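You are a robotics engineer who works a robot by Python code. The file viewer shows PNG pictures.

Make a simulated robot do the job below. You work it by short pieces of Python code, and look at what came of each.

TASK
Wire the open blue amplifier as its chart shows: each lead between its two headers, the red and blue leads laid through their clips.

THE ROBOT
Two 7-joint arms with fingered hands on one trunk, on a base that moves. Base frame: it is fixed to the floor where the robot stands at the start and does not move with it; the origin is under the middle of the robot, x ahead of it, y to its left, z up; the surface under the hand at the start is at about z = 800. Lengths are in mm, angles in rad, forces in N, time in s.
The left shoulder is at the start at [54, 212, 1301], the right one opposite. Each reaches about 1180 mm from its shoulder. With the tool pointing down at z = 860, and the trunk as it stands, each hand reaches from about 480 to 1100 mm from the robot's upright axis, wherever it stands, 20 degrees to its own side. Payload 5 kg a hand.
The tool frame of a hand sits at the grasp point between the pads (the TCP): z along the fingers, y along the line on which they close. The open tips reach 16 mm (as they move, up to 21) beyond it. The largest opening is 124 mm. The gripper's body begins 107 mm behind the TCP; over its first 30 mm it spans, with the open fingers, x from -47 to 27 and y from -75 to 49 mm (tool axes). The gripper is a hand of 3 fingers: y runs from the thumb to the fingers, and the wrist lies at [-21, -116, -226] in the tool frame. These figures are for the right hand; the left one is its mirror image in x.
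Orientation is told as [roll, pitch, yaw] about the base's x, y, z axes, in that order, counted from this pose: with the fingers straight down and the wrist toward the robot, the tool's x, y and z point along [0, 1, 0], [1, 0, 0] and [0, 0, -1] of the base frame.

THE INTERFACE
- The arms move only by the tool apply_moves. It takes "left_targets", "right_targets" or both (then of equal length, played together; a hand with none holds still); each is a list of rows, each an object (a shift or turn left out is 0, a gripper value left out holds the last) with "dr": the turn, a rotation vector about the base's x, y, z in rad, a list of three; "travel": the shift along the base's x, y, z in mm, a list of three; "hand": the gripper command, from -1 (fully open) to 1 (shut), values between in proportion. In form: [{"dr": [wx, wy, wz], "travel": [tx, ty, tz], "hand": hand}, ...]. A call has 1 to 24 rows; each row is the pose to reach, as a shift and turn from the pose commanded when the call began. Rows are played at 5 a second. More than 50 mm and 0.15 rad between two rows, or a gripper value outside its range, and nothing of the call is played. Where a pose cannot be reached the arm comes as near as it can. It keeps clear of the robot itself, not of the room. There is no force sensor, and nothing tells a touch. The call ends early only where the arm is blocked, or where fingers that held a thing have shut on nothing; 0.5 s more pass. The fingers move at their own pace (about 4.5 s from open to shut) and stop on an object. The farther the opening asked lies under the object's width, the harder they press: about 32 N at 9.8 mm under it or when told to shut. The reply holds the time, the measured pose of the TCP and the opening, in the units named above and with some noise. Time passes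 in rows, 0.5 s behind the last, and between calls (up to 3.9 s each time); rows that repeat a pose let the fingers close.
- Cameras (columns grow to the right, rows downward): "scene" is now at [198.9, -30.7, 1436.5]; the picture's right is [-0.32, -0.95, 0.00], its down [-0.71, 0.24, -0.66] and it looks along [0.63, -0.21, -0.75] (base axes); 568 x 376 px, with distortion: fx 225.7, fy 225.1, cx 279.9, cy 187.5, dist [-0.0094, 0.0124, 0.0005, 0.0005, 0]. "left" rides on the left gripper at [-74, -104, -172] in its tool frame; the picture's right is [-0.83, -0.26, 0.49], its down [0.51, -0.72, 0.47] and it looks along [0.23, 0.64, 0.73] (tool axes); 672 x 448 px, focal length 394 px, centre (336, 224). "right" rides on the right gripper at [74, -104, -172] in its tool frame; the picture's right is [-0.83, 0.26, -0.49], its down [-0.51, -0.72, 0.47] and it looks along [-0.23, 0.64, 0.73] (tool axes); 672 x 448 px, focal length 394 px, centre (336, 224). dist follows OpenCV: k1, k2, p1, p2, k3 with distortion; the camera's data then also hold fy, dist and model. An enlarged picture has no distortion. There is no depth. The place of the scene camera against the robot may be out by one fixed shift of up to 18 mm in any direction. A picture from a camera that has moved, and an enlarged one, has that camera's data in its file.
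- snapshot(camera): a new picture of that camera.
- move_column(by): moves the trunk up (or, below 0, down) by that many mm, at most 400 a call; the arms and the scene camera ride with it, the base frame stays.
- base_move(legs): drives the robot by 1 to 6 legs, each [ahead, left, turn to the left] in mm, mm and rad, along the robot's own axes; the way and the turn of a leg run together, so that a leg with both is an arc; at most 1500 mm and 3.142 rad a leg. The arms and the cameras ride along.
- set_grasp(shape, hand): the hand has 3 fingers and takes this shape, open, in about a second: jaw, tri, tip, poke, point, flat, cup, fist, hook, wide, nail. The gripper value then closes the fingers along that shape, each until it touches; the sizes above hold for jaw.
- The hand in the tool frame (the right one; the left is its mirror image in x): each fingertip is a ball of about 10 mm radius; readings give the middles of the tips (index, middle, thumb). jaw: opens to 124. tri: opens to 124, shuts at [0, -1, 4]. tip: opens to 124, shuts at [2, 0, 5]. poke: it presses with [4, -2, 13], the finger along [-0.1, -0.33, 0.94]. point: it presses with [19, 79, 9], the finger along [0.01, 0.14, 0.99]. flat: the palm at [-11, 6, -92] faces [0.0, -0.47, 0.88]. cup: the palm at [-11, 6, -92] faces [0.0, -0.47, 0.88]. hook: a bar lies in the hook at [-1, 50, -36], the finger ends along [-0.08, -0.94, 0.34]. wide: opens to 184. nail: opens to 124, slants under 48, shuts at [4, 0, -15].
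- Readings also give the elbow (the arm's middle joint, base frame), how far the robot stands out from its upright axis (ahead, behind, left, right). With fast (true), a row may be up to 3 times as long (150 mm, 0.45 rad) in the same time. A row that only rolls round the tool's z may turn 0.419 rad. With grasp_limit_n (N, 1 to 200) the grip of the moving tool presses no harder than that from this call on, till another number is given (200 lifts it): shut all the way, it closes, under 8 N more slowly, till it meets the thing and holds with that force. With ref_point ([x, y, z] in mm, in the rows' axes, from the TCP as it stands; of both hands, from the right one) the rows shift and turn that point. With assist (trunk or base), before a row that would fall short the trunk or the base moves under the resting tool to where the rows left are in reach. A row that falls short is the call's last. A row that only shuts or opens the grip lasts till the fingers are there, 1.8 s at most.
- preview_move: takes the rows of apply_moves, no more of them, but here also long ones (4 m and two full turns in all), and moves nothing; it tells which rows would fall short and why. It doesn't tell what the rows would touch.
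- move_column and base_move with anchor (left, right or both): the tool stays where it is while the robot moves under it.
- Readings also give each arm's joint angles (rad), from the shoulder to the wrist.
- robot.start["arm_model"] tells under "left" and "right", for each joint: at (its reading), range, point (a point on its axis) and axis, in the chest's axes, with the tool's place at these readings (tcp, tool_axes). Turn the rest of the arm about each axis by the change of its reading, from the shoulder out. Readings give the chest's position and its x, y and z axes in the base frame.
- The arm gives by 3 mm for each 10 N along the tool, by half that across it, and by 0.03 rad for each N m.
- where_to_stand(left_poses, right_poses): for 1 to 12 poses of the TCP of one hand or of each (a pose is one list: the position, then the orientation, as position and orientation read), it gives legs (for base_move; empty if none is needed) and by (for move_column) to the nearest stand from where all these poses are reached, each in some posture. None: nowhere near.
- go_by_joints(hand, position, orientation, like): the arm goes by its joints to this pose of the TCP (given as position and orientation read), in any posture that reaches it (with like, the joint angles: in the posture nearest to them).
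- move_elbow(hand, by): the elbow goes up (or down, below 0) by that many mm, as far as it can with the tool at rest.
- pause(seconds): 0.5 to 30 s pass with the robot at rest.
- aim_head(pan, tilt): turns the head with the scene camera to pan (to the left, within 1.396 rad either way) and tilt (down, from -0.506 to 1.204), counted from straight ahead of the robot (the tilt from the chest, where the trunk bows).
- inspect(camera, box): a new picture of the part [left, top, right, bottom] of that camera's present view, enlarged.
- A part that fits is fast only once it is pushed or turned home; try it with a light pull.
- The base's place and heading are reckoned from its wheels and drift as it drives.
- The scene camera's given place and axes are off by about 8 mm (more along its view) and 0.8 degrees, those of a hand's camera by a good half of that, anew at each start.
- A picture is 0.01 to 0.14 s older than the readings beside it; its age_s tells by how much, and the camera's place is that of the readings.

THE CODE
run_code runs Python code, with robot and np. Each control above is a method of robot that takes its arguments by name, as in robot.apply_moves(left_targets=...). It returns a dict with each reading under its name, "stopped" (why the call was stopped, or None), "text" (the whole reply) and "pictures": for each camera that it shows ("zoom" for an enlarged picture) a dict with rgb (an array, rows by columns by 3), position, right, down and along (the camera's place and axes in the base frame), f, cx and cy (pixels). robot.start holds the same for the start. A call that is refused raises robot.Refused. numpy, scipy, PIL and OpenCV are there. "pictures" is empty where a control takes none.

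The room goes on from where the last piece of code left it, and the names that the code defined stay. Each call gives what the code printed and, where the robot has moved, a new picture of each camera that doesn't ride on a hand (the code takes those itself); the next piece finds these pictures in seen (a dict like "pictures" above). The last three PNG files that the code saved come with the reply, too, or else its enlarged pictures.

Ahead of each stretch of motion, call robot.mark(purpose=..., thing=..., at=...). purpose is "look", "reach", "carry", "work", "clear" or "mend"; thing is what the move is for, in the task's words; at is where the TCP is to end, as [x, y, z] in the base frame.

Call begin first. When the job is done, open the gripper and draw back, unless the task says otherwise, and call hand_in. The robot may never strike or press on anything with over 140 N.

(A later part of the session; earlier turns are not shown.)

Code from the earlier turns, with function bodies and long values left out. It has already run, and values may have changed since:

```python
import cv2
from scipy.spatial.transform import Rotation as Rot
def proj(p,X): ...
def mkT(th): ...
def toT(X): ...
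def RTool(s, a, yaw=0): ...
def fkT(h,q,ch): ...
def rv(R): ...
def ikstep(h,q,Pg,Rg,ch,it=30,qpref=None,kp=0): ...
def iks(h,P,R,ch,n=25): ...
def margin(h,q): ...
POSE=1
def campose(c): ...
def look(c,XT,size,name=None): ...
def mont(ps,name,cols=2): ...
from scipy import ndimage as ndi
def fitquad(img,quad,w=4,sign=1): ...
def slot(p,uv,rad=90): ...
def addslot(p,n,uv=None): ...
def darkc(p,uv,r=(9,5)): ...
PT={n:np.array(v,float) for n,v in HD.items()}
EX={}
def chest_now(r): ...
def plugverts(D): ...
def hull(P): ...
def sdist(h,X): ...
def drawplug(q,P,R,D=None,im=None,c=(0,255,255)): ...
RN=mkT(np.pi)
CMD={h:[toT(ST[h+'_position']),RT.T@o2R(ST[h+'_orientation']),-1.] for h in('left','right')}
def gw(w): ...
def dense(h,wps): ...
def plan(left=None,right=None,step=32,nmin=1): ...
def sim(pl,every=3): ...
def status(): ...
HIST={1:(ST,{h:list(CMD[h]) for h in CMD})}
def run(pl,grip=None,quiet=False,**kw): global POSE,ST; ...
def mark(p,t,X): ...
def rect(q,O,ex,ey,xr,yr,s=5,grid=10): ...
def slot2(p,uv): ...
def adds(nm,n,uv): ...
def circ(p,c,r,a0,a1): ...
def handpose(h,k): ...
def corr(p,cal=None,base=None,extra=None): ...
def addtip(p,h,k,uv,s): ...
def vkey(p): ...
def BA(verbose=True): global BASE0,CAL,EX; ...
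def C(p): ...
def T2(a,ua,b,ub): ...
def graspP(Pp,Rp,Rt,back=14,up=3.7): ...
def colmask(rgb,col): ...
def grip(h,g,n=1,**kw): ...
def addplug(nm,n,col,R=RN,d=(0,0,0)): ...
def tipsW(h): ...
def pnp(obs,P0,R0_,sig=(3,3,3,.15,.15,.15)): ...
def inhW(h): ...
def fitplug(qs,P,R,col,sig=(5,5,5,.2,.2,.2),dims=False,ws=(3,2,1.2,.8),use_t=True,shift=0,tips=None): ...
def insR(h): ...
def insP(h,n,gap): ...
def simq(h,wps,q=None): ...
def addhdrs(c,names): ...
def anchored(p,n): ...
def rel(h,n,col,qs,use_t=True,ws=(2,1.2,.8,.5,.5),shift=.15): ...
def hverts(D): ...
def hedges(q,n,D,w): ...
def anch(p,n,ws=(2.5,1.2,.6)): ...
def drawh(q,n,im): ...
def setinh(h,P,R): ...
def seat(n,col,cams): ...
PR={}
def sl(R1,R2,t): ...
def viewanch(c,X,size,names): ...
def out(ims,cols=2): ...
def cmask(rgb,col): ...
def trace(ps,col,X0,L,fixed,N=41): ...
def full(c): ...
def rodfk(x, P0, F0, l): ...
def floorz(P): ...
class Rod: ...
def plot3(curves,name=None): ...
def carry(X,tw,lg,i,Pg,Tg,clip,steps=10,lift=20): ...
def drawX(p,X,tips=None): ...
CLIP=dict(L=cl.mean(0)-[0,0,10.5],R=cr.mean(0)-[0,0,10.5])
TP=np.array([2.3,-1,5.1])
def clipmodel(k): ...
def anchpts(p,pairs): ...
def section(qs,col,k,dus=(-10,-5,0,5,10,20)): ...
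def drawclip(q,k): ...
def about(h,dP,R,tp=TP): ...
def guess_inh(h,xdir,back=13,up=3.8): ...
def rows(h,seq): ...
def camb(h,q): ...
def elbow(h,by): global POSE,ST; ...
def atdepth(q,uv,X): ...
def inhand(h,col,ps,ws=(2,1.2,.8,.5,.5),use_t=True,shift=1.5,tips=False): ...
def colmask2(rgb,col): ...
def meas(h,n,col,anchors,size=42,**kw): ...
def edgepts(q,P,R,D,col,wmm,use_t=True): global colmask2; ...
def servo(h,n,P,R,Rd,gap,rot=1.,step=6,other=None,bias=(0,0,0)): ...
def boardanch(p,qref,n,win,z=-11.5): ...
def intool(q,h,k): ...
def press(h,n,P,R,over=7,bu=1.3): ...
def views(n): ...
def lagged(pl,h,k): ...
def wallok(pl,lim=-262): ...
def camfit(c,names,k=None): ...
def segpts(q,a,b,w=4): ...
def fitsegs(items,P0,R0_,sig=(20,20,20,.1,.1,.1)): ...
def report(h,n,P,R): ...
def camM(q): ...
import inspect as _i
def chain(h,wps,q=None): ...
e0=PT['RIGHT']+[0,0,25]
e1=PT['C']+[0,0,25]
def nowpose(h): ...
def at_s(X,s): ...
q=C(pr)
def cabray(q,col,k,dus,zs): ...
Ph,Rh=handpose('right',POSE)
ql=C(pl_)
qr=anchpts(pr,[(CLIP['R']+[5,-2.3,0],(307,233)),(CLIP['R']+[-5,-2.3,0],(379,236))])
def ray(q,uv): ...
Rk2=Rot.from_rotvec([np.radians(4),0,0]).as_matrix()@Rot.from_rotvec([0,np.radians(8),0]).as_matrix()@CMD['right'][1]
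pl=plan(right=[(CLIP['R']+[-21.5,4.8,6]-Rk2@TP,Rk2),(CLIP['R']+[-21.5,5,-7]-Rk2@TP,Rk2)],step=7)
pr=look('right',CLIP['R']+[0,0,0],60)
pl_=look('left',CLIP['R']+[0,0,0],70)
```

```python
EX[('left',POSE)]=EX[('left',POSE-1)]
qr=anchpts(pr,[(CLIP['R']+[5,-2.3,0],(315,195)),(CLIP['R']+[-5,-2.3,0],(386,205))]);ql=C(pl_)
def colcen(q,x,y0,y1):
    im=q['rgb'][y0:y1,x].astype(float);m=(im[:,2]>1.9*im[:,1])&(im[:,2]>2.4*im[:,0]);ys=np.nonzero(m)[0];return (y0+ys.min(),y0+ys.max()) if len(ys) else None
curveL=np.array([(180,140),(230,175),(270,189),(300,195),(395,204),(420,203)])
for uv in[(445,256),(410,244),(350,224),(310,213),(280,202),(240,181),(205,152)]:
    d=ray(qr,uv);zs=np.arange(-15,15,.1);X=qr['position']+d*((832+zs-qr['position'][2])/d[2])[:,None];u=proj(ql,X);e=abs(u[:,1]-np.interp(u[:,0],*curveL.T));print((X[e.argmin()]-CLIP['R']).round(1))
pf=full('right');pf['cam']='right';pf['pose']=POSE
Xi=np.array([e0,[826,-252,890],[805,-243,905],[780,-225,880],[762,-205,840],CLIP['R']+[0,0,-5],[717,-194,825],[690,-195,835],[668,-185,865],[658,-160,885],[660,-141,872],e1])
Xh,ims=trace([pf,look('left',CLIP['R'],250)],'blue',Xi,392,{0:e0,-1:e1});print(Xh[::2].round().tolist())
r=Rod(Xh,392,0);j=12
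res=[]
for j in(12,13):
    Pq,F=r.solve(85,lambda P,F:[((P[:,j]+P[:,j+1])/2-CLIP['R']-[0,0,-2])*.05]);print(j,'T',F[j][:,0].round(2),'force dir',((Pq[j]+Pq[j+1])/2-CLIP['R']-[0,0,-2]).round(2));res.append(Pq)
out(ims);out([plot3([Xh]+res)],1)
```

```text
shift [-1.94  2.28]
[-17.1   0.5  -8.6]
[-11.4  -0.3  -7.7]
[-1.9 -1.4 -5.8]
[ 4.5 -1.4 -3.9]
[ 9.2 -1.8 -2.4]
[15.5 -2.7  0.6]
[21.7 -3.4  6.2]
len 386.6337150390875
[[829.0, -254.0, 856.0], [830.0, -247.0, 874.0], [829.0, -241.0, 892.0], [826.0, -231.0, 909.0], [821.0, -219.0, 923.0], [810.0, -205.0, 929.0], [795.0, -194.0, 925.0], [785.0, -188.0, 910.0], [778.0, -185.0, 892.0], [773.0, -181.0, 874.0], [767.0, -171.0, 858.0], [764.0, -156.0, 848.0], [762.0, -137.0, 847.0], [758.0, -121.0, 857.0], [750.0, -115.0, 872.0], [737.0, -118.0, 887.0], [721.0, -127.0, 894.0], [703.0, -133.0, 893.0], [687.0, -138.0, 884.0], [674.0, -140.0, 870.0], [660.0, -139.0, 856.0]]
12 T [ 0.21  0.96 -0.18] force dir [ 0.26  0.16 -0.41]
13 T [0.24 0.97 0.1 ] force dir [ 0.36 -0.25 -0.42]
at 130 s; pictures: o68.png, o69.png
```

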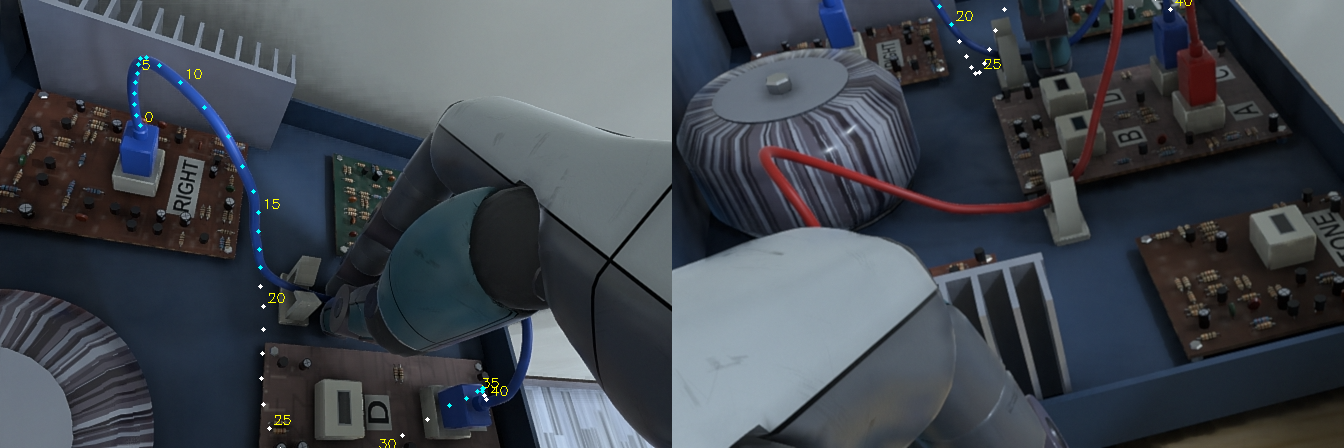

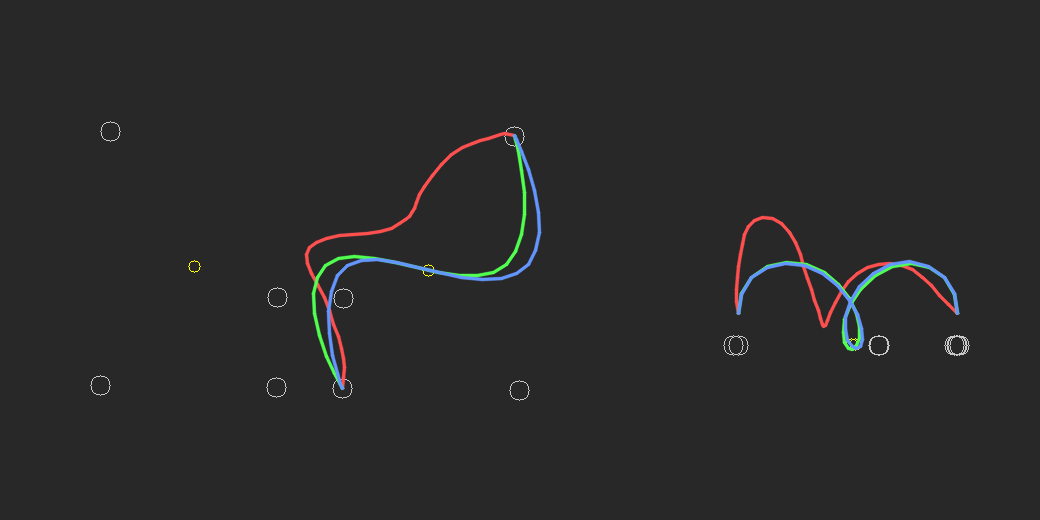

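```python
plw=look('left',CLIP['R'],250)
Xh,ims=trace([pf,plw],'blue',Xi,392,{0:e0,-1:e1,19:CLIP['R']+[17,-2.9,1.8],20:CLIP['R']+[8,-1.7,-2.8],21:CLIP['R']+[-1.5,-1.4,-5.7],23:CLIP['R']+[-20.5,1,-9]});print(Xh[::2].round().tolist())
res=[]
for lg in(85,130):
  for j in(13,):
    r=Rod(Xh,392,0)
    Pq,F=r.solve(lg,lambda P,F:[((P[:,j]+P[:,j+1])/2-CLIP['R']-[0,0,-2])*.05]);print(j,'T',F[j][:,0].round(2),'force dir',((Pq[j]+Pq[j+1])/2-CLIP['R']-[0,0,-2]).round(2));res.append(Pq)
out(ims);out([plot3([Xh]+res)],1)
```

```text
len 390.42024211873957
[[829.0, -254.0, 856.0], [831.0, -252.0, 875.0], [829.0, -247.0, 894.0], [822.0, -236.0, 908.0], [809.0, -222.0, 912.0], [794.0, -211.0, 907.0], [783.0, -202.0, 894.0], [776.0, -196.0, 877.0], [770.0, -194.0, 858.0], [763.0, -197.0, 841.0], [747.0, -198.0, 829.0], [728.0, -196.0, 825.0], [710.0, -194.0, 819.0], [693.0, -192.0, 809.0], [677.0, -188.0, 799.0], [661.0, -180.0, 792.0], [647.0, -168.0, 794.0], [639.0, -156.0, 807.0], [640.0, -149.0, 825.0], [649.0, -145.0, 842.0], [660.0, -139.0, 856.0]]
13 T [-0.82 -0.57  0.1 ] force dir [ 0.13 -0.19 -0.64]
13 T [-0.82 -0.57  0.07] force dir [ 0.1  -0.15  0.87]
at 130 s; pictures: o70.png, o71.png
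```

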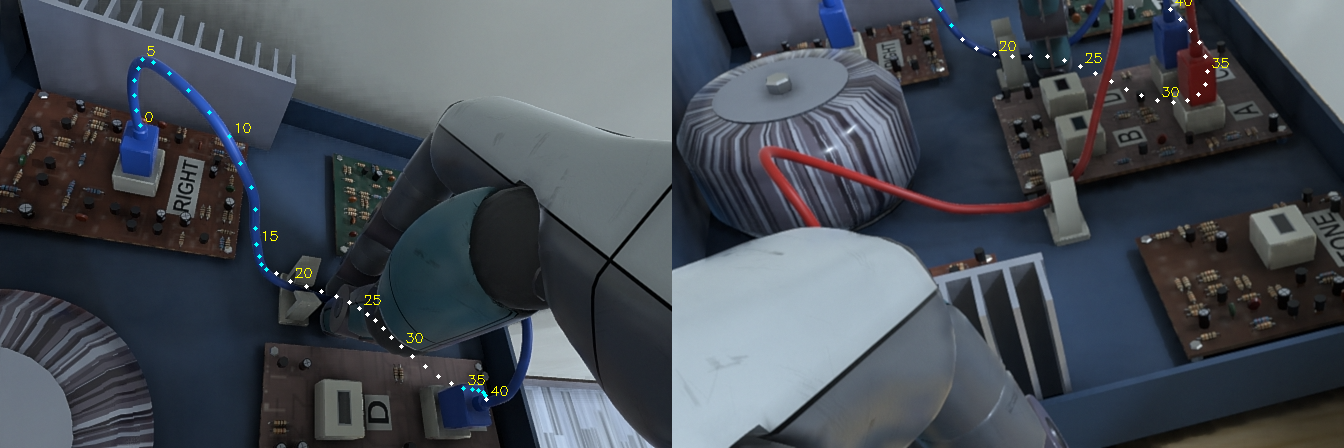

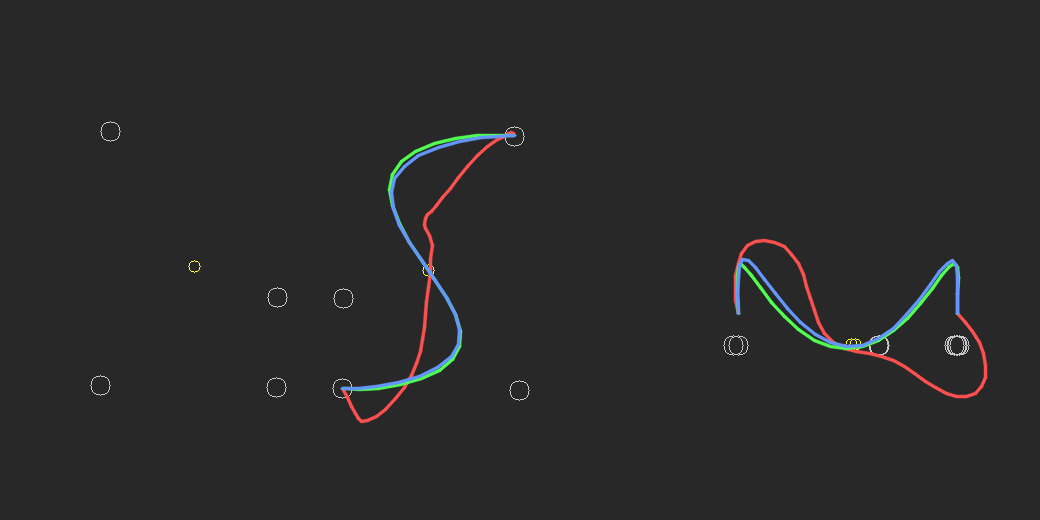

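```python
Rk3=mkT(np.radians(10))@Rk2
run(plan(right=[(CLIP['R']+[-22,-2,-6.5]-sl(Rk2,Rk3,.6)@TP,sl(Rk2,Rk3,.6)),(CLIP['R']+[-22,-4.5,-4.5]-Rk3@TP,Rk3)],step=14))
a=[look('right',CLIP['R'],60),look('left',CLIP['R'],70)]
out(a+[full('right')])
```

```text
left P [774.5 216.9 848.1] err [ 2.7  0.9 -2.4] [-0. -0. -0.] w 29.2 q [ 1.01  0.39 -0.55  1.46  1.39 -1.65 -0.61] el [537. 588. 957.] j6 [ 888.  333. 1045.] tips [-1.8, 25.8, 6.3] [0.5, -27.0, 4.4]
right P [ 712.6 -200.9  831.2] err [-1.6  0.4 -1.1] [ 4.  3. -2.] w 0.1 q [ 0.69  0.1  -0.01  1.79 -0.56 -1.92  1.3 ] el [302.  -9. 859.] j6 [ 689.  -83. 1056.] tips [2.9, 6.8, 6.5] [-1.0, -7.8, 5.4]
t 130.8 chest [ 154.  284. 1307.] POSE 71
at 131 s; pictures: scene, o72.png
```

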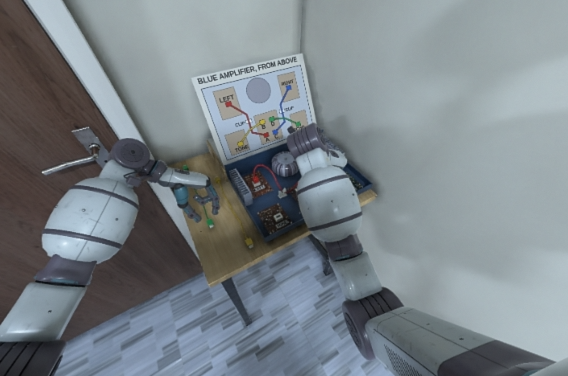

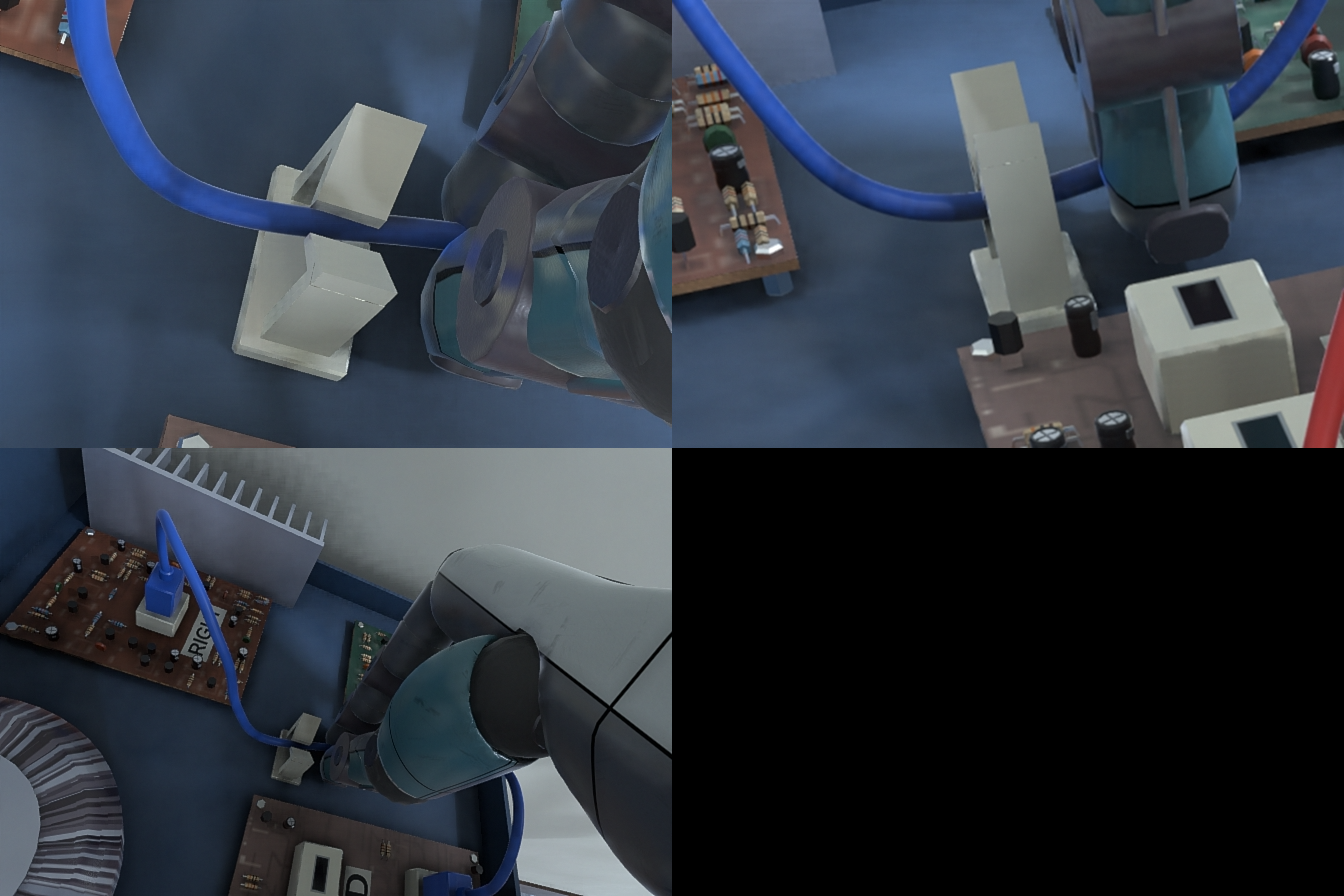

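```python
EX[('left',POSE)]=EX[('left',POSE-1)]
qr=anchpts(a[0],[(CLIP['R']+[5,-2.3,0],(318,198)),(CLIP['R']+[-5,-2.3,0],(386,220))]);ql=C(a[1])
curveL=np.array([(120,140),(170,178),(230,203),(270,208),(310,206),(390,186),(425,175)])
for uv in[(450,236),(410,232),(350,228),(310,223),(280,218),(240,210),(205,200)]:
    d=ray(qr,uv);zs=np.arange(-15,15,.1);X=qr['position']+d*((832+zs-qr['position'][2])/d[2])[:,None];u=proj(ql,X);e=abs(u[:,1]-np.interp(u[:,0],*curveL.T));print((X[e.argmin()]-CLIP['R']).round(1))
Pn=CMD['right'][0]+[0.5,-3.5,3]
mark('clear','blue lead',Pn+[0,0,120])
run({'right':[(Pn-[0,1,2],Rk3),(Pn,Rk3),(Pn,Rk3),(Pn,Rk3)]},grip={'right':(gw(14),2)},grasp_limit_n=200)
a=[look('right',CLIP['R'],60),look('left',CLIP['R'],70)]
out(a+[full('right')])
```

```text
shift [0.21 1.73]
[-16.4  -5.6  -6.4]
[-10.1  -4.   -5.4]
[-1.5 -1.9 -5. ]
[ 4.2 -0.9 -4.8]
[ 8.5 -0.1 -4.1]
[14.3  1.2 -2.3]
[19.5  2.5  0.4]
left P [774.5 216.9 848.1] err [ 2.7  0.9 -2.4] [ 1. -1.  1.] w 29.2 q [ 1.01  0.39 -0.55  1.46  1.39 -1.65 -0.61] el [537. 588. 957.] j6 [ 888.  333. 1045.] tips [-1.8, 25.8, 6.3] [0.5, -27.0, 4.4]
right P [ 713.9 -204.1  835.2] err [-0.8  0.7 -0.1] [ 5.  1. -2.] w 14.3 q [ 0.7   0.1  -0.    1.79 -0.56 -1.92  1.3 ] el [300. -14. 863.] j6 [ 690.  -88. 1059.] tips [2.0, 16.8, 5.6] [0.1, -18.9, 4.1]
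t 132.4 chest [ 154.  284. 1307.] POSE 72
at 132 s; pictures: scene, o73.png
```

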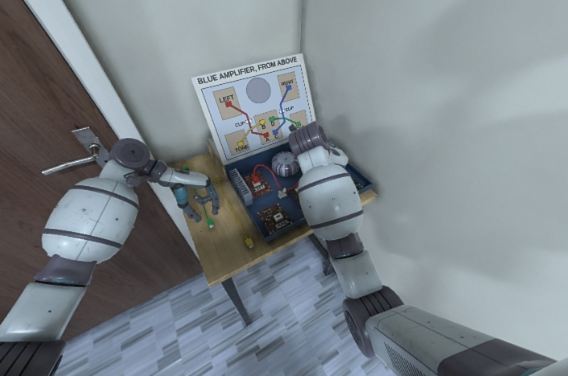

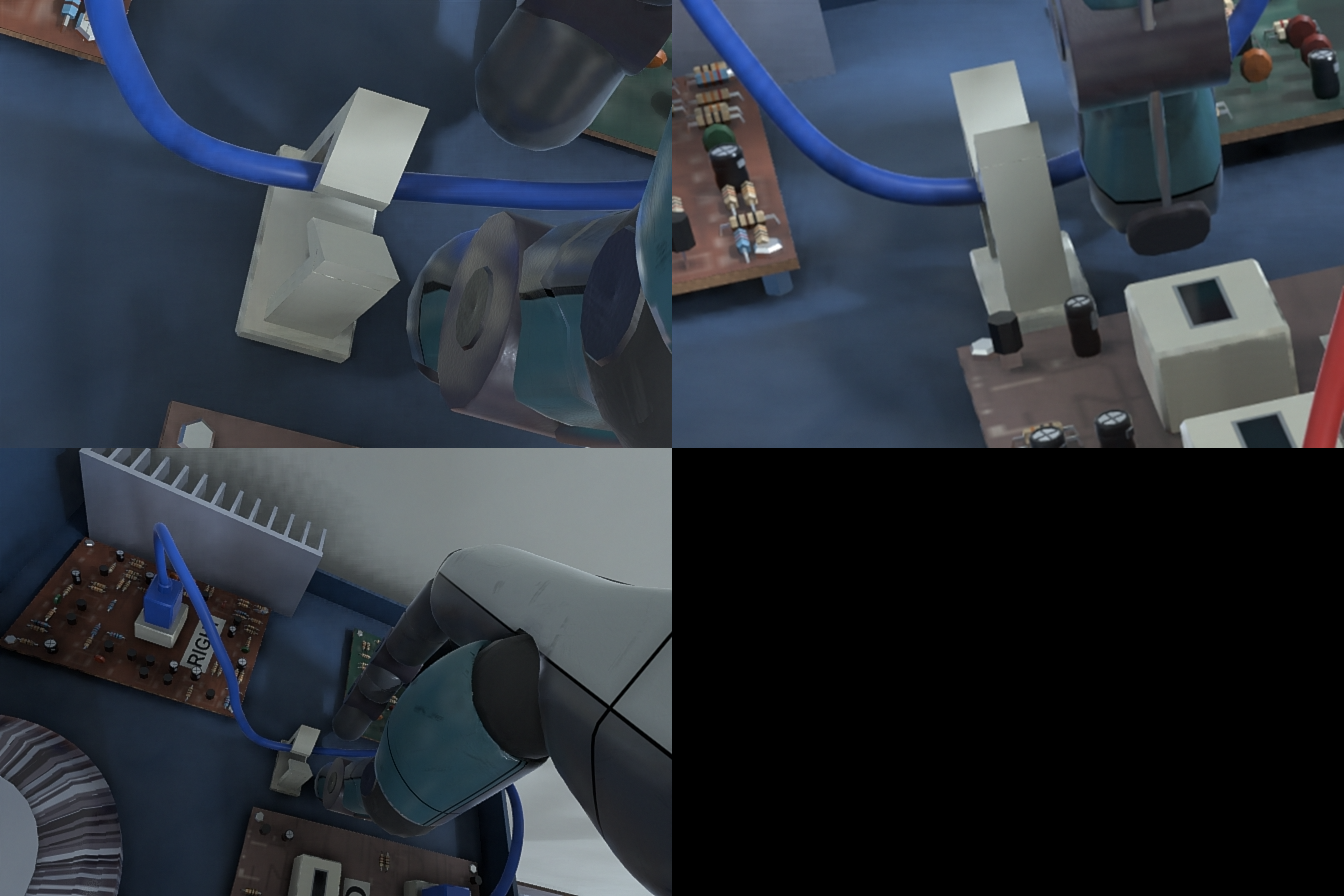

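```python
def dec(R):
    for s in(-1,1):
        y=R[:,1]*s;yaw=np.degrees(np.arctan2(-y[0],y[1]))
        if abs(yaw)<=90:
            z=mkT(-np.radians(yaw))@R[:,2];return (s,round(np.degrees(np.arctan2(z[0],-z[2]))),round(yaw),round(np.degrees(np.arcsin(y[2]))))
last={}
for k,(s,c) in HIST.items():
    if k<6 or k>62:continue
    o=''
    for h in c:
        t=(c[h][0].round().tolist(),dec(c[h][1]),round(s[h+'_width']))
        if last.get(h)!=t:o+=' %s %s el %s'%(h[0],t,toT(s[h+'_elbow']).round());last[h]=t
    print(k,s['t'],o)
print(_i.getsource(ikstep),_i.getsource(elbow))
```

```text
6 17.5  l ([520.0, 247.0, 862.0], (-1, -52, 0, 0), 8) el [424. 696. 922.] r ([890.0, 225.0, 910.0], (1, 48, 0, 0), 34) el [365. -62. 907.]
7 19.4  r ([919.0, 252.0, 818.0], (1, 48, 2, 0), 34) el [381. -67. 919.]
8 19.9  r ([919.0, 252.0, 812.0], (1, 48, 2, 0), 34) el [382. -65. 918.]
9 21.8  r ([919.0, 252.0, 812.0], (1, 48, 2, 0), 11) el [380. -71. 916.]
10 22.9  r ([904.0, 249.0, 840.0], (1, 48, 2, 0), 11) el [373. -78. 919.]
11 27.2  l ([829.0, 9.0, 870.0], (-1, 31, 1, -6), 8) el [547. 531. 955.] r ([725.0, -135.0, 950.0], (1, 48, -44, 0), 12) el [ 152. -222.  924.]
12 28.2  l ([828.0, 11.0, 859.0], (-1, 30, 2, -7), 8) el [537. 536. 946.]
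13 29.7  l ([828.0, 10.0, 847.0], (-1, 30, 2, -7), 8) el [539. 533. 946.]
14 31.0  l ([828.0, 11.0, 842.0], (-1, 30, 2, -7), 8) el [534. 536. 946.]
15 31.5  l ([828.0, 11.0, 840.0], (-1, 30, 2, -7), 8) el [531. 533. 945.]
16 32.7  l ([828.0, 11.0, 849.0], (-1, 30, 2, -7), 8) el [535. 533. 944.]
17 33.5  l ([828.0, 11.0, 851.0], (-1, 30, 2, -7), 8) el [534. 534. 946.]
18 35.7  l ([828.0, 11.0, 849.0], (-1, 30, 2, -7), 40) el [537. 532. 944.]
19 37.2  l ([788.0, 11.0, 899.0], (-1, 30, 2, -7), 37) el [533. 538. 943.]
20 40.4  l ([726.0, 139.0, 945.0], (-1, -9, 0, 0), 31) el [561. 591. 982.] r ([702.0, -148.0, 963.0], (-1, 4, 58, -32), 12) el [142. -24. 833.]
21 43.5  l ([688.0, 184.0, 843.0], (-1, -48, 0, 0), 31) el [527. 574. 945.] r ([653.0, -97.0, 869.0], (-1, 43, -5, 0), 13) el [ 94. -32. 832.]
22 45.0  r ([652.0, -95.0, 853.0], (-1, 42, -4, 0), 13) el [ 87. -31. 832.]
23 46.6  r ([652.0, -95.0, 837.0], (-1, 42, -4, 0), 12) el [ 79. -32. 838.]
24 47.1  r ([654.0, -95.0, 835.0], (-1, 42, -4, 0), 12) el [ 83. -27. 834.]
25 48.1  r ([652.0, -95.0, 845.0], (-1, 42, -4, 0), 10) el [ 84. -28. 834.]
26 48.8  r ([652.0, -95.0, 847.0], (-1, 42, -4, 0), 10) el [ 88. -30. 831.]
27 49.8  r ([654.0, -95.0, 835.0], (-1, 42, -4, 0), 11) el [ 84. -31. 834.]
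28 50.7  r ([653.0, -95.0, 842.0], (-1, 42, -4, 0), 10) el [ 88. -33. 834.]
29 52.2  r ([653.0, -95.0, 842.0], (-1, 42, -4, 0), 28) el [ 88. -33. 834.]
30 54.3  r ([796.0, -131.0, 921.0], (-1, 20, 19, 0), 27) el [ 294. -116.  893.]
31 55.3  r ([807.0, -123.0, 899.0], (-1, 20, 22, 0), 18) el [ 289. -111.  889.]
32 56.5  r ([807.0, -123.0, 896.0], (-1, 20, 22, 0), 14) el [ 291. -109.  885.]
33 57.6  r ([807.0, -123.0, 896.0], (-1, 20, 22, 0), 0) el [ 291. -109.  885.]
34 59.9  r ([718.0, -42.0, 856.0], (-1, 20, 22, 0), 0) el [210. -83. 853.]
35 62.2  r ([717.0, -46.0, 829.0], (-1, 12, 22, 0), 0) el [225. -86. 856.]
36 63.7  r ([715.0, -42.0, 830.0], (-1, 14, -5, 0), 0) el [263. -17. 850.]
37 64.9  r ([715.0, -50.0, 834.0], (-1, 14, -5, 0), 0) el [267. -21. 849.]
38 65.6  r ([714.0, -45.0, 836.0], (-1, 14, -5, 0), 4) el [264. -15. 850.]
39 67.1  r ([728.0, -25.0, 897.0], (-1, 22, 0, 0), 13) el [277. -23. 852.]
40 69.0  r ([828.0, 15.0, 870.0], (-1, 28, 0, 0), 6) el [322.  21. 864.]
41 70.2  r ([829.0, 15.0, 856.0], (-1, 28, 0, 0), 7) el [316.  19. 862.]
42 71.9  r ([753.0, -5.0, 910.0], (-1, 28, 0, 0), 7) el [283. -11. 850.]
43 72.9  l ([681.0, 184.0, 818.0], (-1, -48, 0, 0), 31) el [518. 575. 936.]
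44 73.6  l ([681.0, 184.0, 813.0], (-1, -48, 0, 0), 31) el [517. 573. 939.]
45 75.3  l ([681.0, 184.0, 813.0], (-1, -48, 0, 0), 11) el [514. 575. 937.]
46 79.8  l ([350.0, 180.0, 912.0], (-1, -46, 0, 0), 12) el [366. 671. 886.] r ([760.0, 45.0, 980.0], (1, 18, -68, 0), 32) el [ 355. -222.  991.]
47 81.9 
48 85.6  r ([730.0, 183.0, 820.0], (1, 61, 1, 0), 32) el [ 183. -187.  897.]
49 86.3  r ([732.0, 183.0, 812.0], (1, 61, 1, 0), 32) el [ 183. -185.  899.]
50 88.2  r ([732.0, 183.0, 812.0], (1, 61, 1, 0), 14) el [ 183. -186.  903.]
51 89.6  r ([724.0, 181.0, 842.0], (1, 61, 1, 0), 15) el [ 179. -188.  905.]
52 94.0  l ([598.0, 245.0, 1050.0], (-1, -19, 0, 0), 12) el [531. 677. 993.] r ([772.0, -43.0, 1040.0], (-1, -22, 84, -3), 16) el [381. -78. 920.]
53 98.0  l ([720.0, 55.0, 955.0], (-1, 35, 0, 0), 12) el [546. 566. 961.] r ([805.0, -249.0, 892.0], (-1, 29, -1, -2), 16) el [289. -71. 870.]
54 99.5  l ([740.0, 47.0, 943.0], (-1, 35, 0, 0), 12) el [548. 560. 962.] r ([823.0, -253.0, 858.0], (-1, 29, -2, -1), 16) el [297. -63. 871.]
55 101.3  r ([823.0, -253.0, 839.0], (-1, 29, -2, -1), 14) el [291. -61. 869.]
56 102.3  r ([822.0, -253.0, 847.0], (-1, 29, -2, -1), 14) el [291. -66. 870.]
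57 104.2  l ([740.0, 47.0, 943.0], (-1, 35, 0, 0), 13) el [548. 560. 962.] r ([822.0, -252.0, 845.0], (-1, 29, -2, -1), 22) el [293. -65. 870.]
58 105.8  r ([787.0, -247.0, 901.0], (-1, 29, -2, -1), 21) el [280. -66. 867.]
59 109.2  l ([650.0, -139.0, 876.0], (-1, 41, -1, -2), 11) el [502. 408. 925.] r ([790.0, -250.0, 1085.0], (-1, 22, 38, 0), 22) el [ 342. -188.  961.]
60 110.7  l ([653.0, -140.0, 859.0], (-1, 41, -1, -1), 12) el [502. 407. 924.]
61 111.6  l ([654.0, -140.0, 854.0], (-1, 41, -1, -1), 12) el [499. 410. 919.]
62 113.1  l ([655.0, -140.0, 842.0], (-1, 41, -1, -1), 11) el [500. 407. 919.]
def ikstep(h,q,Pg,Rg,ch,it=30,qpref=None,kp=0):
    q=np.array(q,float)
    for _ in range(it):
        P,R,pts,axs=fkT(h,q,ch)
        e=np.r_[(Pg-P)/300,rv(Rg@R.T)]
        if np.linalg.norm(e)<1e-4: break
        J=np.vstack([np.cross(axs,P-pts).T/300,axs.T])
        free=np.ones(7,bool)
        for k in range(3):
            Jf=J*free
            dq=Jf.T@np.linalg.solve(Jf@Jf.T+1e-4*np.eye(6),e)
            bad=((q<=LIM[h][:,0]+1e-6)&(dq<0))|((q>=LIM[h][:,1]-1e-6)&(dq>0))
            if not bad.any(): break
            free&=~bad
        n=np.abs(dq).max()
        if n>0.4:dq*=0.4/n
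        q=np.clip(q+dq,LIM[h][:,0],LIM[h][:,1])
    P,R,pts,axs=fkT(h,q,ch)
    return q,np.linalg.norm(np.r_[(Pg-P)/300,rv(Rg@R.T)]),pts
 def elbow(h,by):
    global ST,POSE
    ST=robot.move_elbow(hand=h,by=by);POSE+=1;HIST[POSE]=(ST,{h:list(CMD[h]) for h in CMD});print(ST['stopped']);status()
at 132 s; pictures: none, as the robot has not moved
```

```python
pg=look('left',PT['P_gn']+[8,0,0],60);ps=look('scene',PT['P_gn']+[10,0,0],70)
P,R,_,im=fitplug([C(pg),C(ps)],PT['P_gn'],PR['P_gn'],'green',sig=(5,5,.01,.001,.001,.2),shift=[0.5,1.5])
PT['P_gn']=P;PR['P_gn']=R;print(np.degrees(np.arctan2(-R[1,0],-R[0,0])))
Rt=RTool(-1,-28,0);G=graspP(PT['P_gn'],PR['P_gn'],Rt,back=13.5,up=4.7);print(G)
Pr,Rr=CMD['right'][:2]
pl=plan(right=[(Pr+[0,0,35],Rr),(Pr+[4,5,80],RTool(-1,14,0)),(Pr+[10,30,140],RTool(-1,22,20))],left=[(G+[0,0,6],Rt)],step=20)
sim(pl)
if wallok(pl): run(pl,grip={'right':(gw(33),4)})
pg=look('left',PT['P_gn']+[8,0,0],60);ps=look('scene',PT['P_gn']+[10,0,0],70)
out(im+[drawplug(C(pg),P,R),drawplug(C(ps),P,R),full('right'),look('left',CLIP['R'],250)])
```

```text
fit n [104, 51, 127, 87] rms 0.37 P [757.67 216.55 807.15] [-0.1 -0.9 -0.8 -0.5] 
-0.012231238854372946
[773.045 216.549 815.366]
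left 11
  2 ok [772. 216. 844.] [ 1.01  0.39 -0.55  1.44  1.39 -1.65 -0.61] el [536. 587. 956.] j6 [ 889.  332. 1038.] cam [ 780.  320. 1031.]
  5 ok [772. 216. 834.] [ 1.    0.38 -0.56  1.42  1.39 -1.65 -0.63] el [536. 585. 955.] j6 [ 893.  332. 1026.] cam [ 784.  320. 1021.]
  8 ok [773. 216. 825.] [ 1.    0.38 -0.56  1.39  1.4  -1.65 -0.64] el [535. 582. 954.] j6 [ 896.  332. 1015.] cam [ 787.  320. 1012.]
  10 ok [773. 217. 821.] [ 1.    0.37 -0.56  1.38  1.4  -1.65 -0.64] el [535. 580. 953.] j6 [ 898.  332. 1010.] cam [ 788.  321. 1008.]
right 11
  2 ok [ 715. -204.  882.] [ 0.72  0.12 -0.01  1.87 -0.54 -1.96  1.24] el [310. -22. 866.] j6 [ 678.  -86. 1104.] cam [ 778. -111. 1064.]
  5 ok [ 720. -198.  926.] [ 0.69  0.15  0.01  2.01 -0.42 -1.87  1.15] el [292. -33. 862.] j6 [ 634.  -87. 1138.] cam [ 740.  -93. 1111.]
  8 ok [ 723. -183.  963.] [ 0.67  0.17  0.05  2.11 -0.25 -1.81  1.03] el [283. -45. 862.] j6 [ 599.  -97. 1168.] cam [ 706.  -81. 1150.]
  10 ok [ 725. -175.  975.] [ 0.67  0.18  0.06  2.14 -0.17 -1.78  0.98] el [280. -48. 861.] j6 [ 587. -102. 1176.] cam [ 693.  -76. 1162.]
every row is in reach
left fingertips at the last pose, as now bent (base frame): [[788.0, -75.0, 817.0], [839.0, -61.0, 866.0], [808.0, -26.0, 818.0]]
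right fingertips at the last pose, as now bent (base frame): [[630.0, -421.0, 972.0], [593.0, -400.0, 1024.0], [628.0, -385.0, 972.0]]
min v elbow, wrist [ -48. -127.]
left P [774.7 215.2 821.6] err [ 1.7 -1.4  0.2] [-4. -3.  1.] w 29.2 q [ 1.    0.37 -0.56  1.38  1.4  -1.64 -0.65] el [532. 579. 953.] j6 [ 898.  332. 1011.] tips [-1.8, 25.8, 6.3] [0.5, -27.0, 4.4]
right P [ 725.  -176.4  975.9] err [ 0.3 -1.6  0.6] [ 2. -6. -0.] w 31.0 q [ 0.66  0.24  0.03  2.14 -0.13 -1.79  1.05] el [271. -74. 862.] j6 [ 586. -101. 1176.] tips [2.6, 26.1, 5.4] [0.6, -28.4, 4.5]
t 135.1 chest [ 154.  284. 1307.] POSE 73
at 135 s; pictures: scene, o74.png
```

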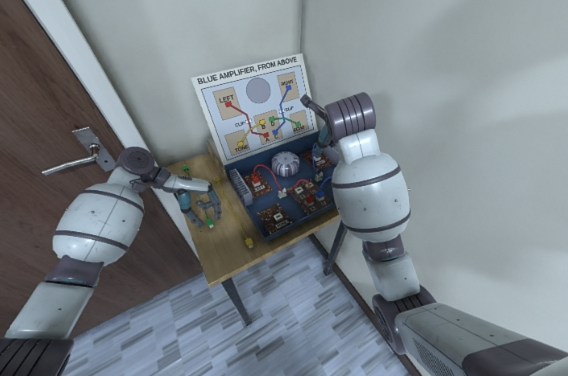

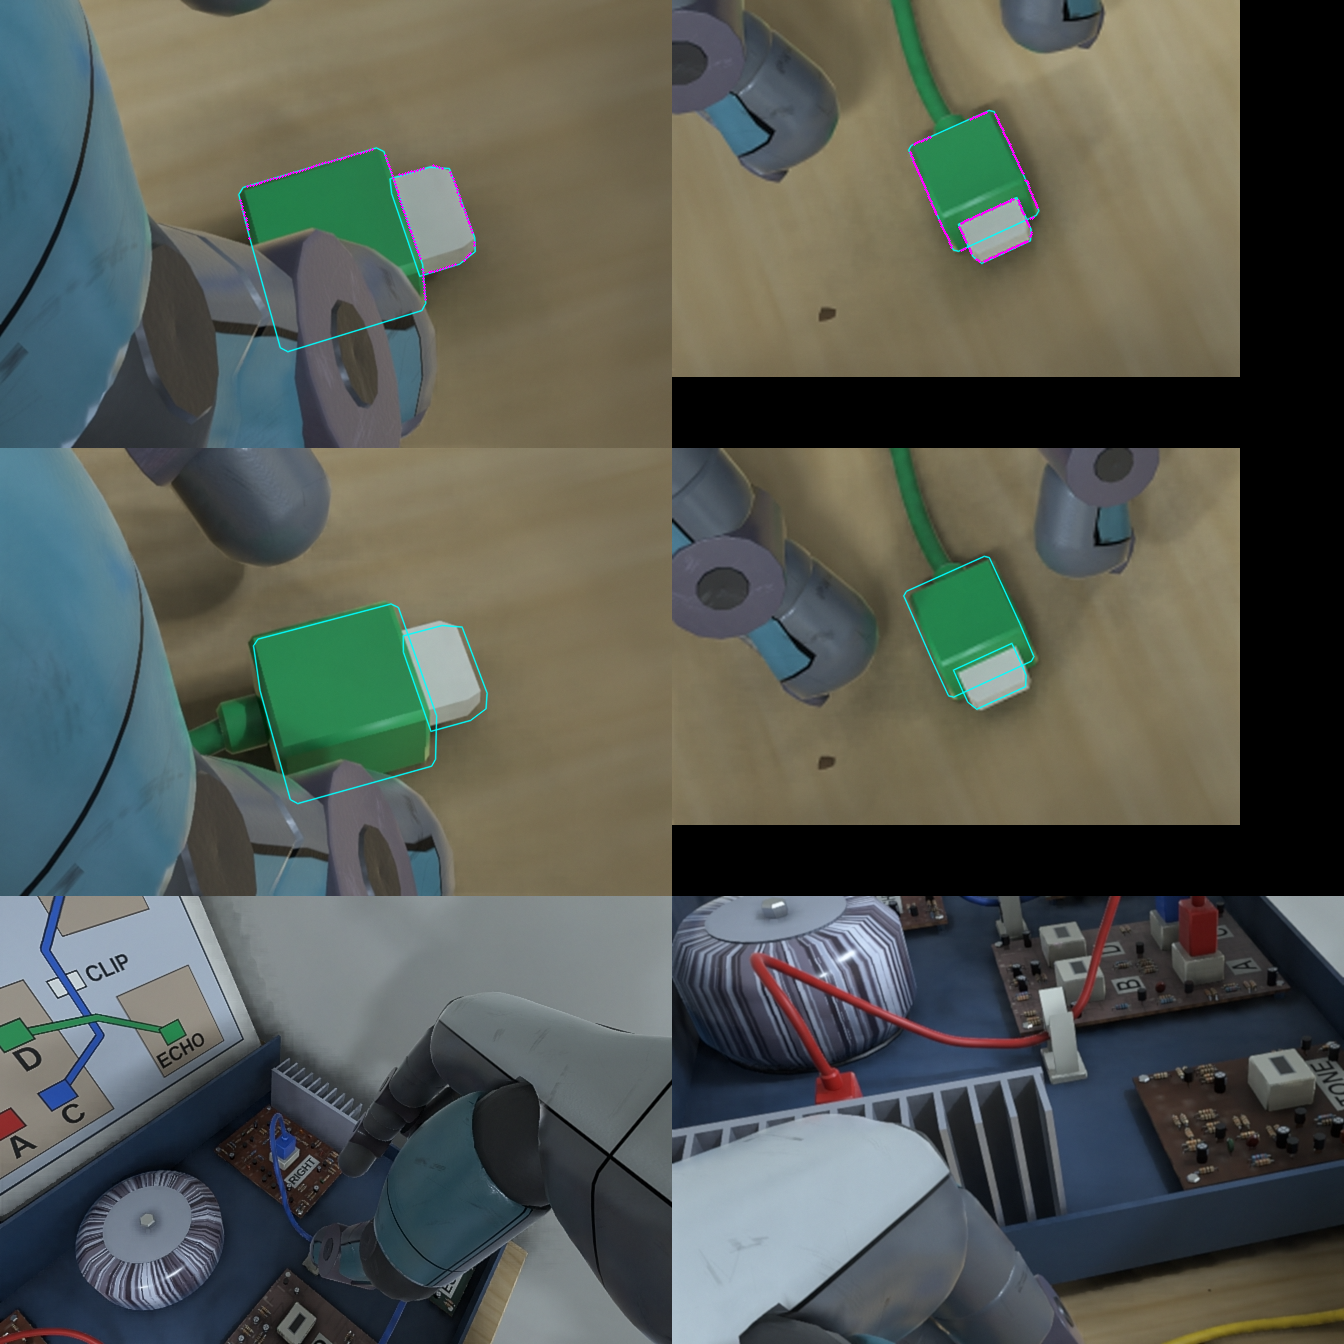

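```python
mark('reach','green lead',G)
run(plan(left=[(CMD['left'][0]+[-0.5,0,-6.2],None)]),quiet=True)
grip('left',1.0,2,grasp_limit_n=8)
print([t.round(1) for t in tipsW('left')])
pg=look('left',PT['P_gn']+[8,0,0],60);ps=look('scene',PT['P_gn']+[10,0,0],70)
for X,t in(((690,216,813),-58),((670,216,813),-60),((560,216,830),-52),((440,216,830),-46)):
    print(X,t,end=' ');chain('left',[(X,RTool(-1,t,0))])
out([pg,ps,look('scene',CLIP['R']+[0,0,20],200),look('scene',np.array([1050,215,807]),110)])
```

```text
left P [772.7 217.2 816.7] err [0.2 0.7 1.5] [ 5. -2.  1.] w 9.8 q [ 1.    0.38 -0.56  1.37  1.4  -1.64 -0.65] el [534. 580. 952.] j6 [ 897.  332. 1007.] tips [-2.9, 13.7, 4.7] [-1.2, -19.8, 3.8]
right P [ 723.8 -174.5  975.7] err [-0.9  0.3  0.4] [ 2. -6. -0.] w 31.0 q [ 0.66  0.24  0.03  2.14 -0.13 -1.79  1.05] el [273. -72. 866.] j6 [ 586. -102. 1177.] tips [2.6, 26.1, 5.4] [0.6, -28.4, 4.5]
t 137.3 chest [ 154.  284. 1308.] POSE 75
[array([767.9, 203. , 813.2]), array([769.8, 236.5, 813.3])]
(690, 216, 813) -58 True [ 0.93  0.31 -0.53  1.22  1.64 -1.84 -0.44] [[510.0, 555.0, 928.0], [640.0, 493.0, 903.0], [892.0, 332.0, 914.0], [855.0, 299.0, 891.0]] cam [797. 320. 967.]
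(670, 216, 813) -60 True [ 0.9   0.32 -0.53  1.27  1.66 -1.84 -0.4 ] [[497.0, 561.0, 919.0], [626.0, 497.0, 894.0], [876.0, 332.0, 907.0], [838.0, 299.0, 885.0]] cam [782. 320. 963.]
(560, 216, 830) -52 True [ 0.7   0.41 -0.53  1.71  1.6  -1.71 -0.27] [[422.0, 622.0, 889.0], [539.0, 535.0, 889.0], [751.0, 332.0, 952.0], [716.0, 299.0, 925.0]] cam [650. 320. 994.]
(440, 216, 830) -46 True [ 0.51  0.48 -0.57  2.05  1.46 -1.59 -0.19] [[346.0, 669.0, 877.0], [446.0, 563.0, 886.0], [617.0, 332.0, 971.0], [585.0, 299.0, 941.0]] cam [ 512.  320. 1003.]
at 137 s; pictures: scene, o75.png
```

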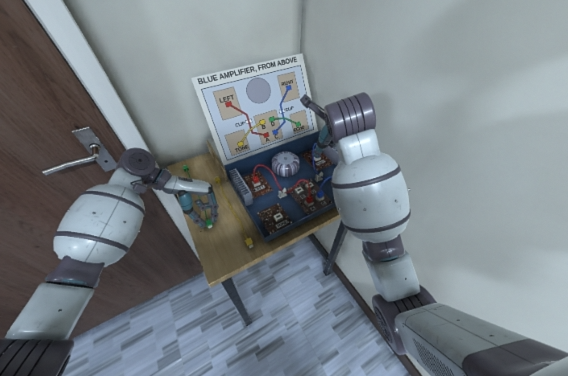

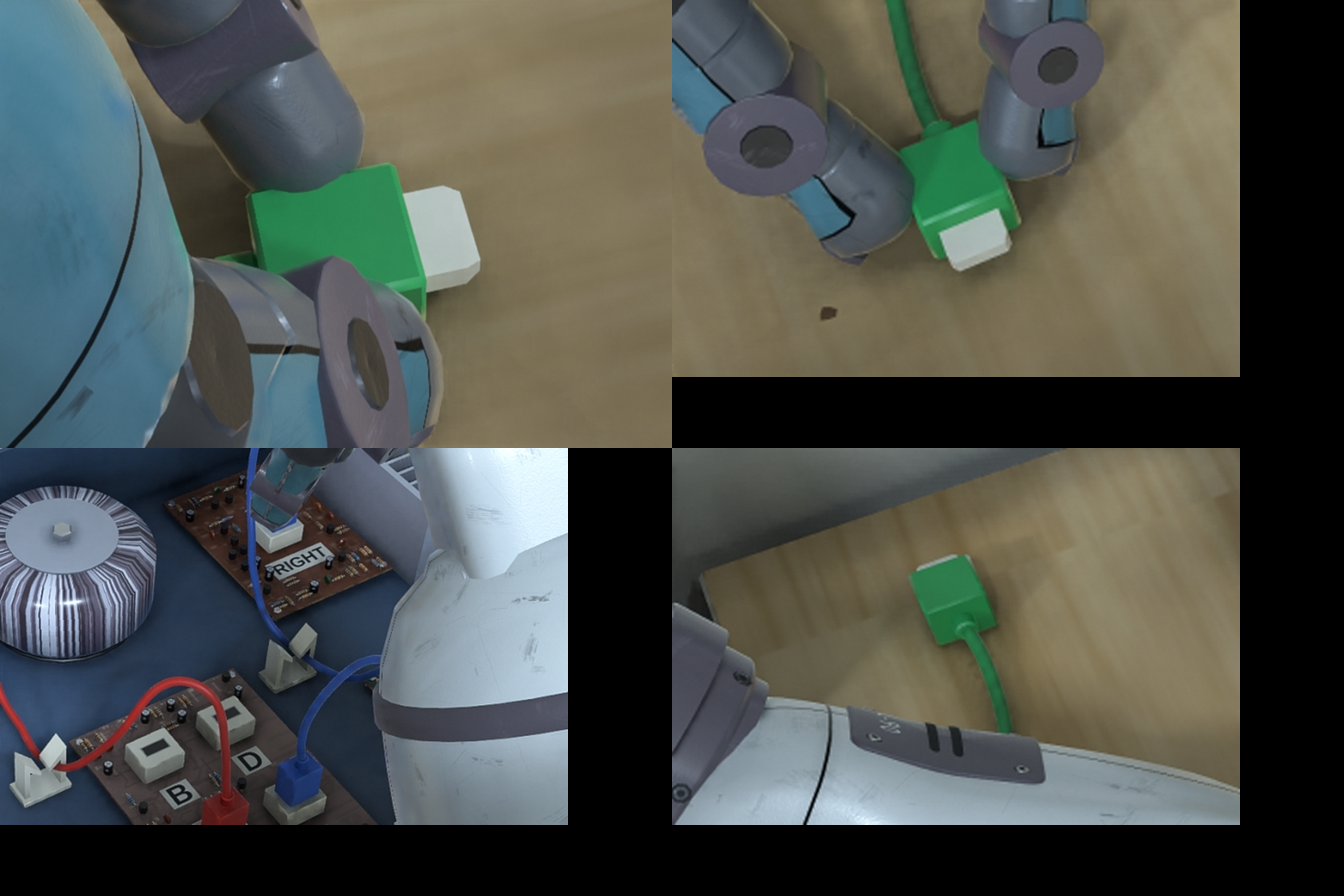

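```python
pp=np.array([-2,-2,4.3]);X0_=CMD['left'][0]+CMD['left'][1]@pp;print(X0_)
wp=[]
for a_ in(.33,.66,1):
    Rw=RTool(-1,-28-30*a_,0);wp.append((X0_+np.array([-95,0,-1.2])*a_-Rw@pp,Rw))
pl=plan(left=wp,step=18);sim(pl)
mark('carry','green lead',wp[-1][0]);run(pl)
T_=tipsW('left');print([t.round(1) for t in T_]);Pg=np.mean(T_,0)+[-13,0,-3.7]
pg=look('left',Pg+[8,0,0],60);ps=look('scene',Pg+[10,0,0],70)
P,R,_,im=fitplug([C(pg),C(ps)],Pg,RN,'green',sig=(3,3,3,.2,.2,.2),shift=[0.5,1.5]);print(np.degrees(rv(R@RN.T)).round(1),[((t-P)@R).round(1) for t in T_])
out(im+[pg,ps])
```

```text
[768.76  218.549 812.309]
left 9
  2 ok [745. 217. 814.] [ 0.98  0.36 -0.55  1.33  1.47 -1.7  -0.59] el [527. 573. 946.] j6 [897. 332. 982.] cam [789. 321. 996.]
  5 ok [707. 217. 813.] [ 0.94  0.33 -0.54  1.29  1.57 -1.78 -0.5 ] el [515. 566. 934.] j6 [891. 332. 944.] cam [788. 321. 981.]
  8 ok [678. 217. 812.] [ 0.91  0.32 -0.53  1.26  1.65 -1.83 -0.43] el [502. 561. 923.] j6 [881. 332. 913.] cam [785. 321. 966.]
every row is in reach
left fingertips at the last pose, as now bent (base frame): [[702.0, -32.0, 812.0], [772.0, -36.0, 835.0], [715.0, 0.0, 810.0]]
left P [680.9 217.7 812.8] err [2.5 1.1 1.1] [ 4. -2. -3.] w 9.7 q [ 0.94  0.35 -0.58  1.26  1.69 -1.8  -0.43] el [511. 571. 929.] j6 [884. 332. 916.] tips [-2.5, 13.7, 6.0] [-1.6, -18.3, 4.6]
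right P [ 724.1 -174.6  975.7] err [-0.7  0.2  0.4] [ 2. -6. -0.] w 31.0 q [ 0.66  0.24  0.03  2.14 -0.13 -1.79  1.05] el [273. -75. 863.] j6 [ 586. -102. 1177.] tips [2.6, 26.1, 5.4] [0.6, -28.4, 4.5]
t 139.5 chest [ 154.  283. 1308.] POSE 76
[array([674.5, 204. , 811.7]), array([676.2, 236. , 811.8])]
fit n [69, 35, 72, 90] rms 0.53 P [663.52 220.33 807.64] [ 0.  -0.1 -0.3  0.5] 
[-0.   2.9 -3.6] [array([-11.7,  15.6,   4.6]), array([-11.5, -16.5,   4.8])]
at 140 s; pictures: scene, o76.png
```

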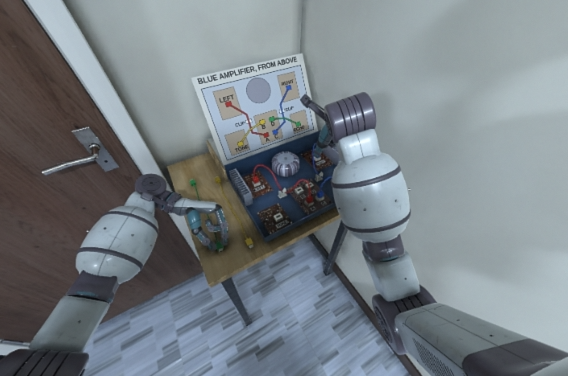

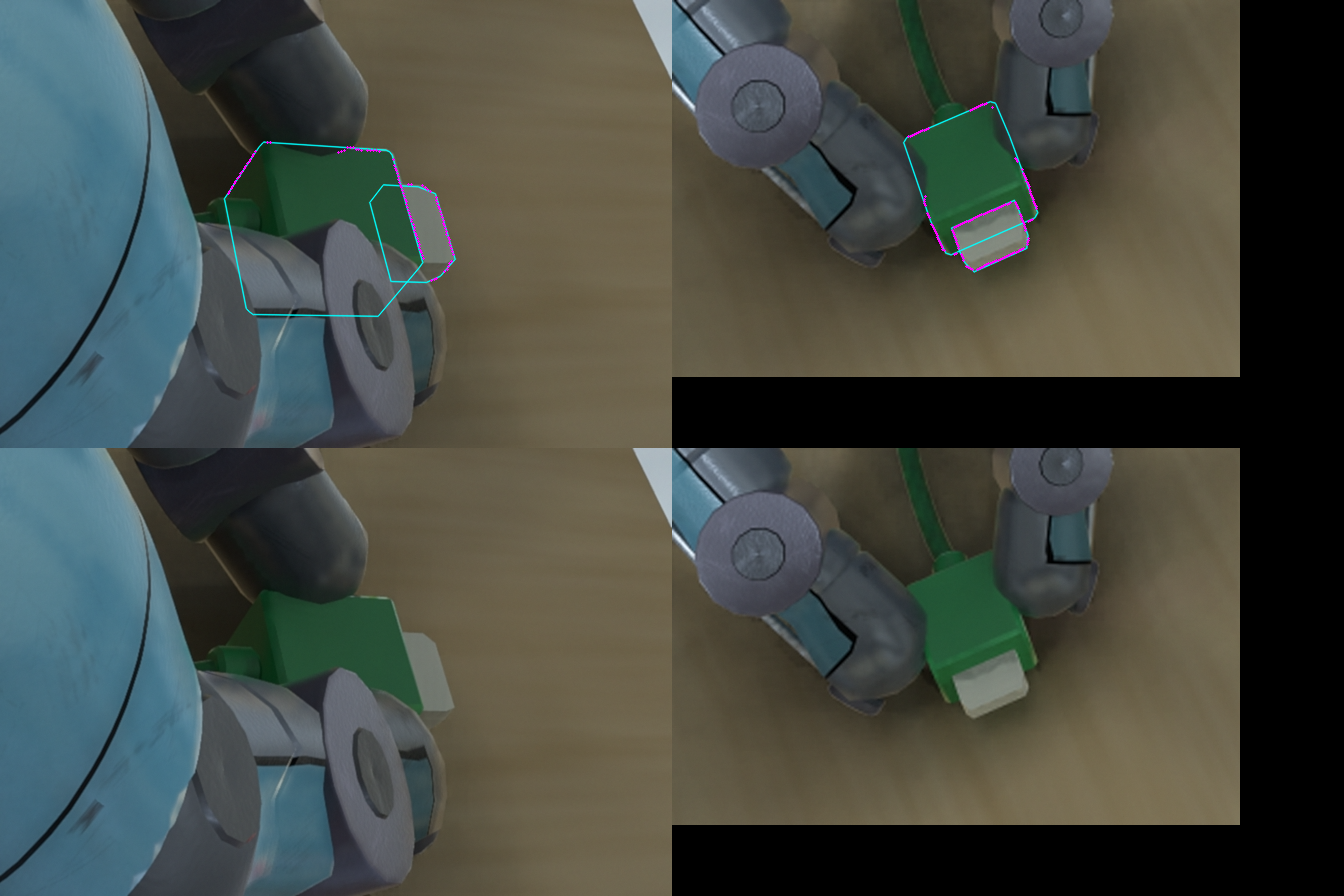

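```python
setinh('left',P,R)
run(plan(left=[(CMD['left'][0]+[0,0,-1.4],None)]),quiet=True)
grip('left',1.0,2,grasp_limit_n=200)
T_=tipsW('left');print([t.round(1) for t in T_])
pg=look('left',Pg+[8,0,0],60);ps=look('scene',Pg+[10,0,0],70)
P,R,_,im=fitplug([C(pg),C(ps)],P,R,'green',sig=(3,3,3,.2,.2,.2),shift=[0.5,1.5]);print(np.degrees(rv(R@RN.T)).round(1),[((t-P)@R).round(1) for t in T_])
out(im+[pg,ps])
```

```text
left P [680.6 215.9 813.2] err [ 2.1 -0.7  2.9] [ 1. -3. -5.] w 7.8 q [ 0.94  0.35 -0.59  1.26  1.69 -1.8  -0.43] el [510. 573. 931.] j6 [883. 332. 915.] tips [-2.9, 13.1, 5.8] [-2.4, -18.2, 3.1]
right P [ 723.5 -174.6  975.9] err [-1.2  0.2  0.6] [ 2. -6. -0.] w 31.0 q [ 0.66  0.24  0.03  2.14 -0.13 -1.79  1.05] el [273. -75. 863.] j6 [ 585. -102. 1177.] tips [2.6, 26.1, 5.4] [0.6, -28.4, 4.5]
t 140.7 chest [ 154.  283. 1308.] POSE 78
[array([674.1, 202.8, 812.6]), array([676.8, 234.1, 813.6])]
fit n [65, 35, 62, 89] rms 0.51 P [663.46 218.57 807.96] [ 0.1  0.2  0.7 -1.2] 
[ 1.3  1.1 -3.2] [array([-11.4,  15. ,   5.2]), array([-12.3, -16.4,   5.5])]
at 141 s; pictures: scene, o77.png
```

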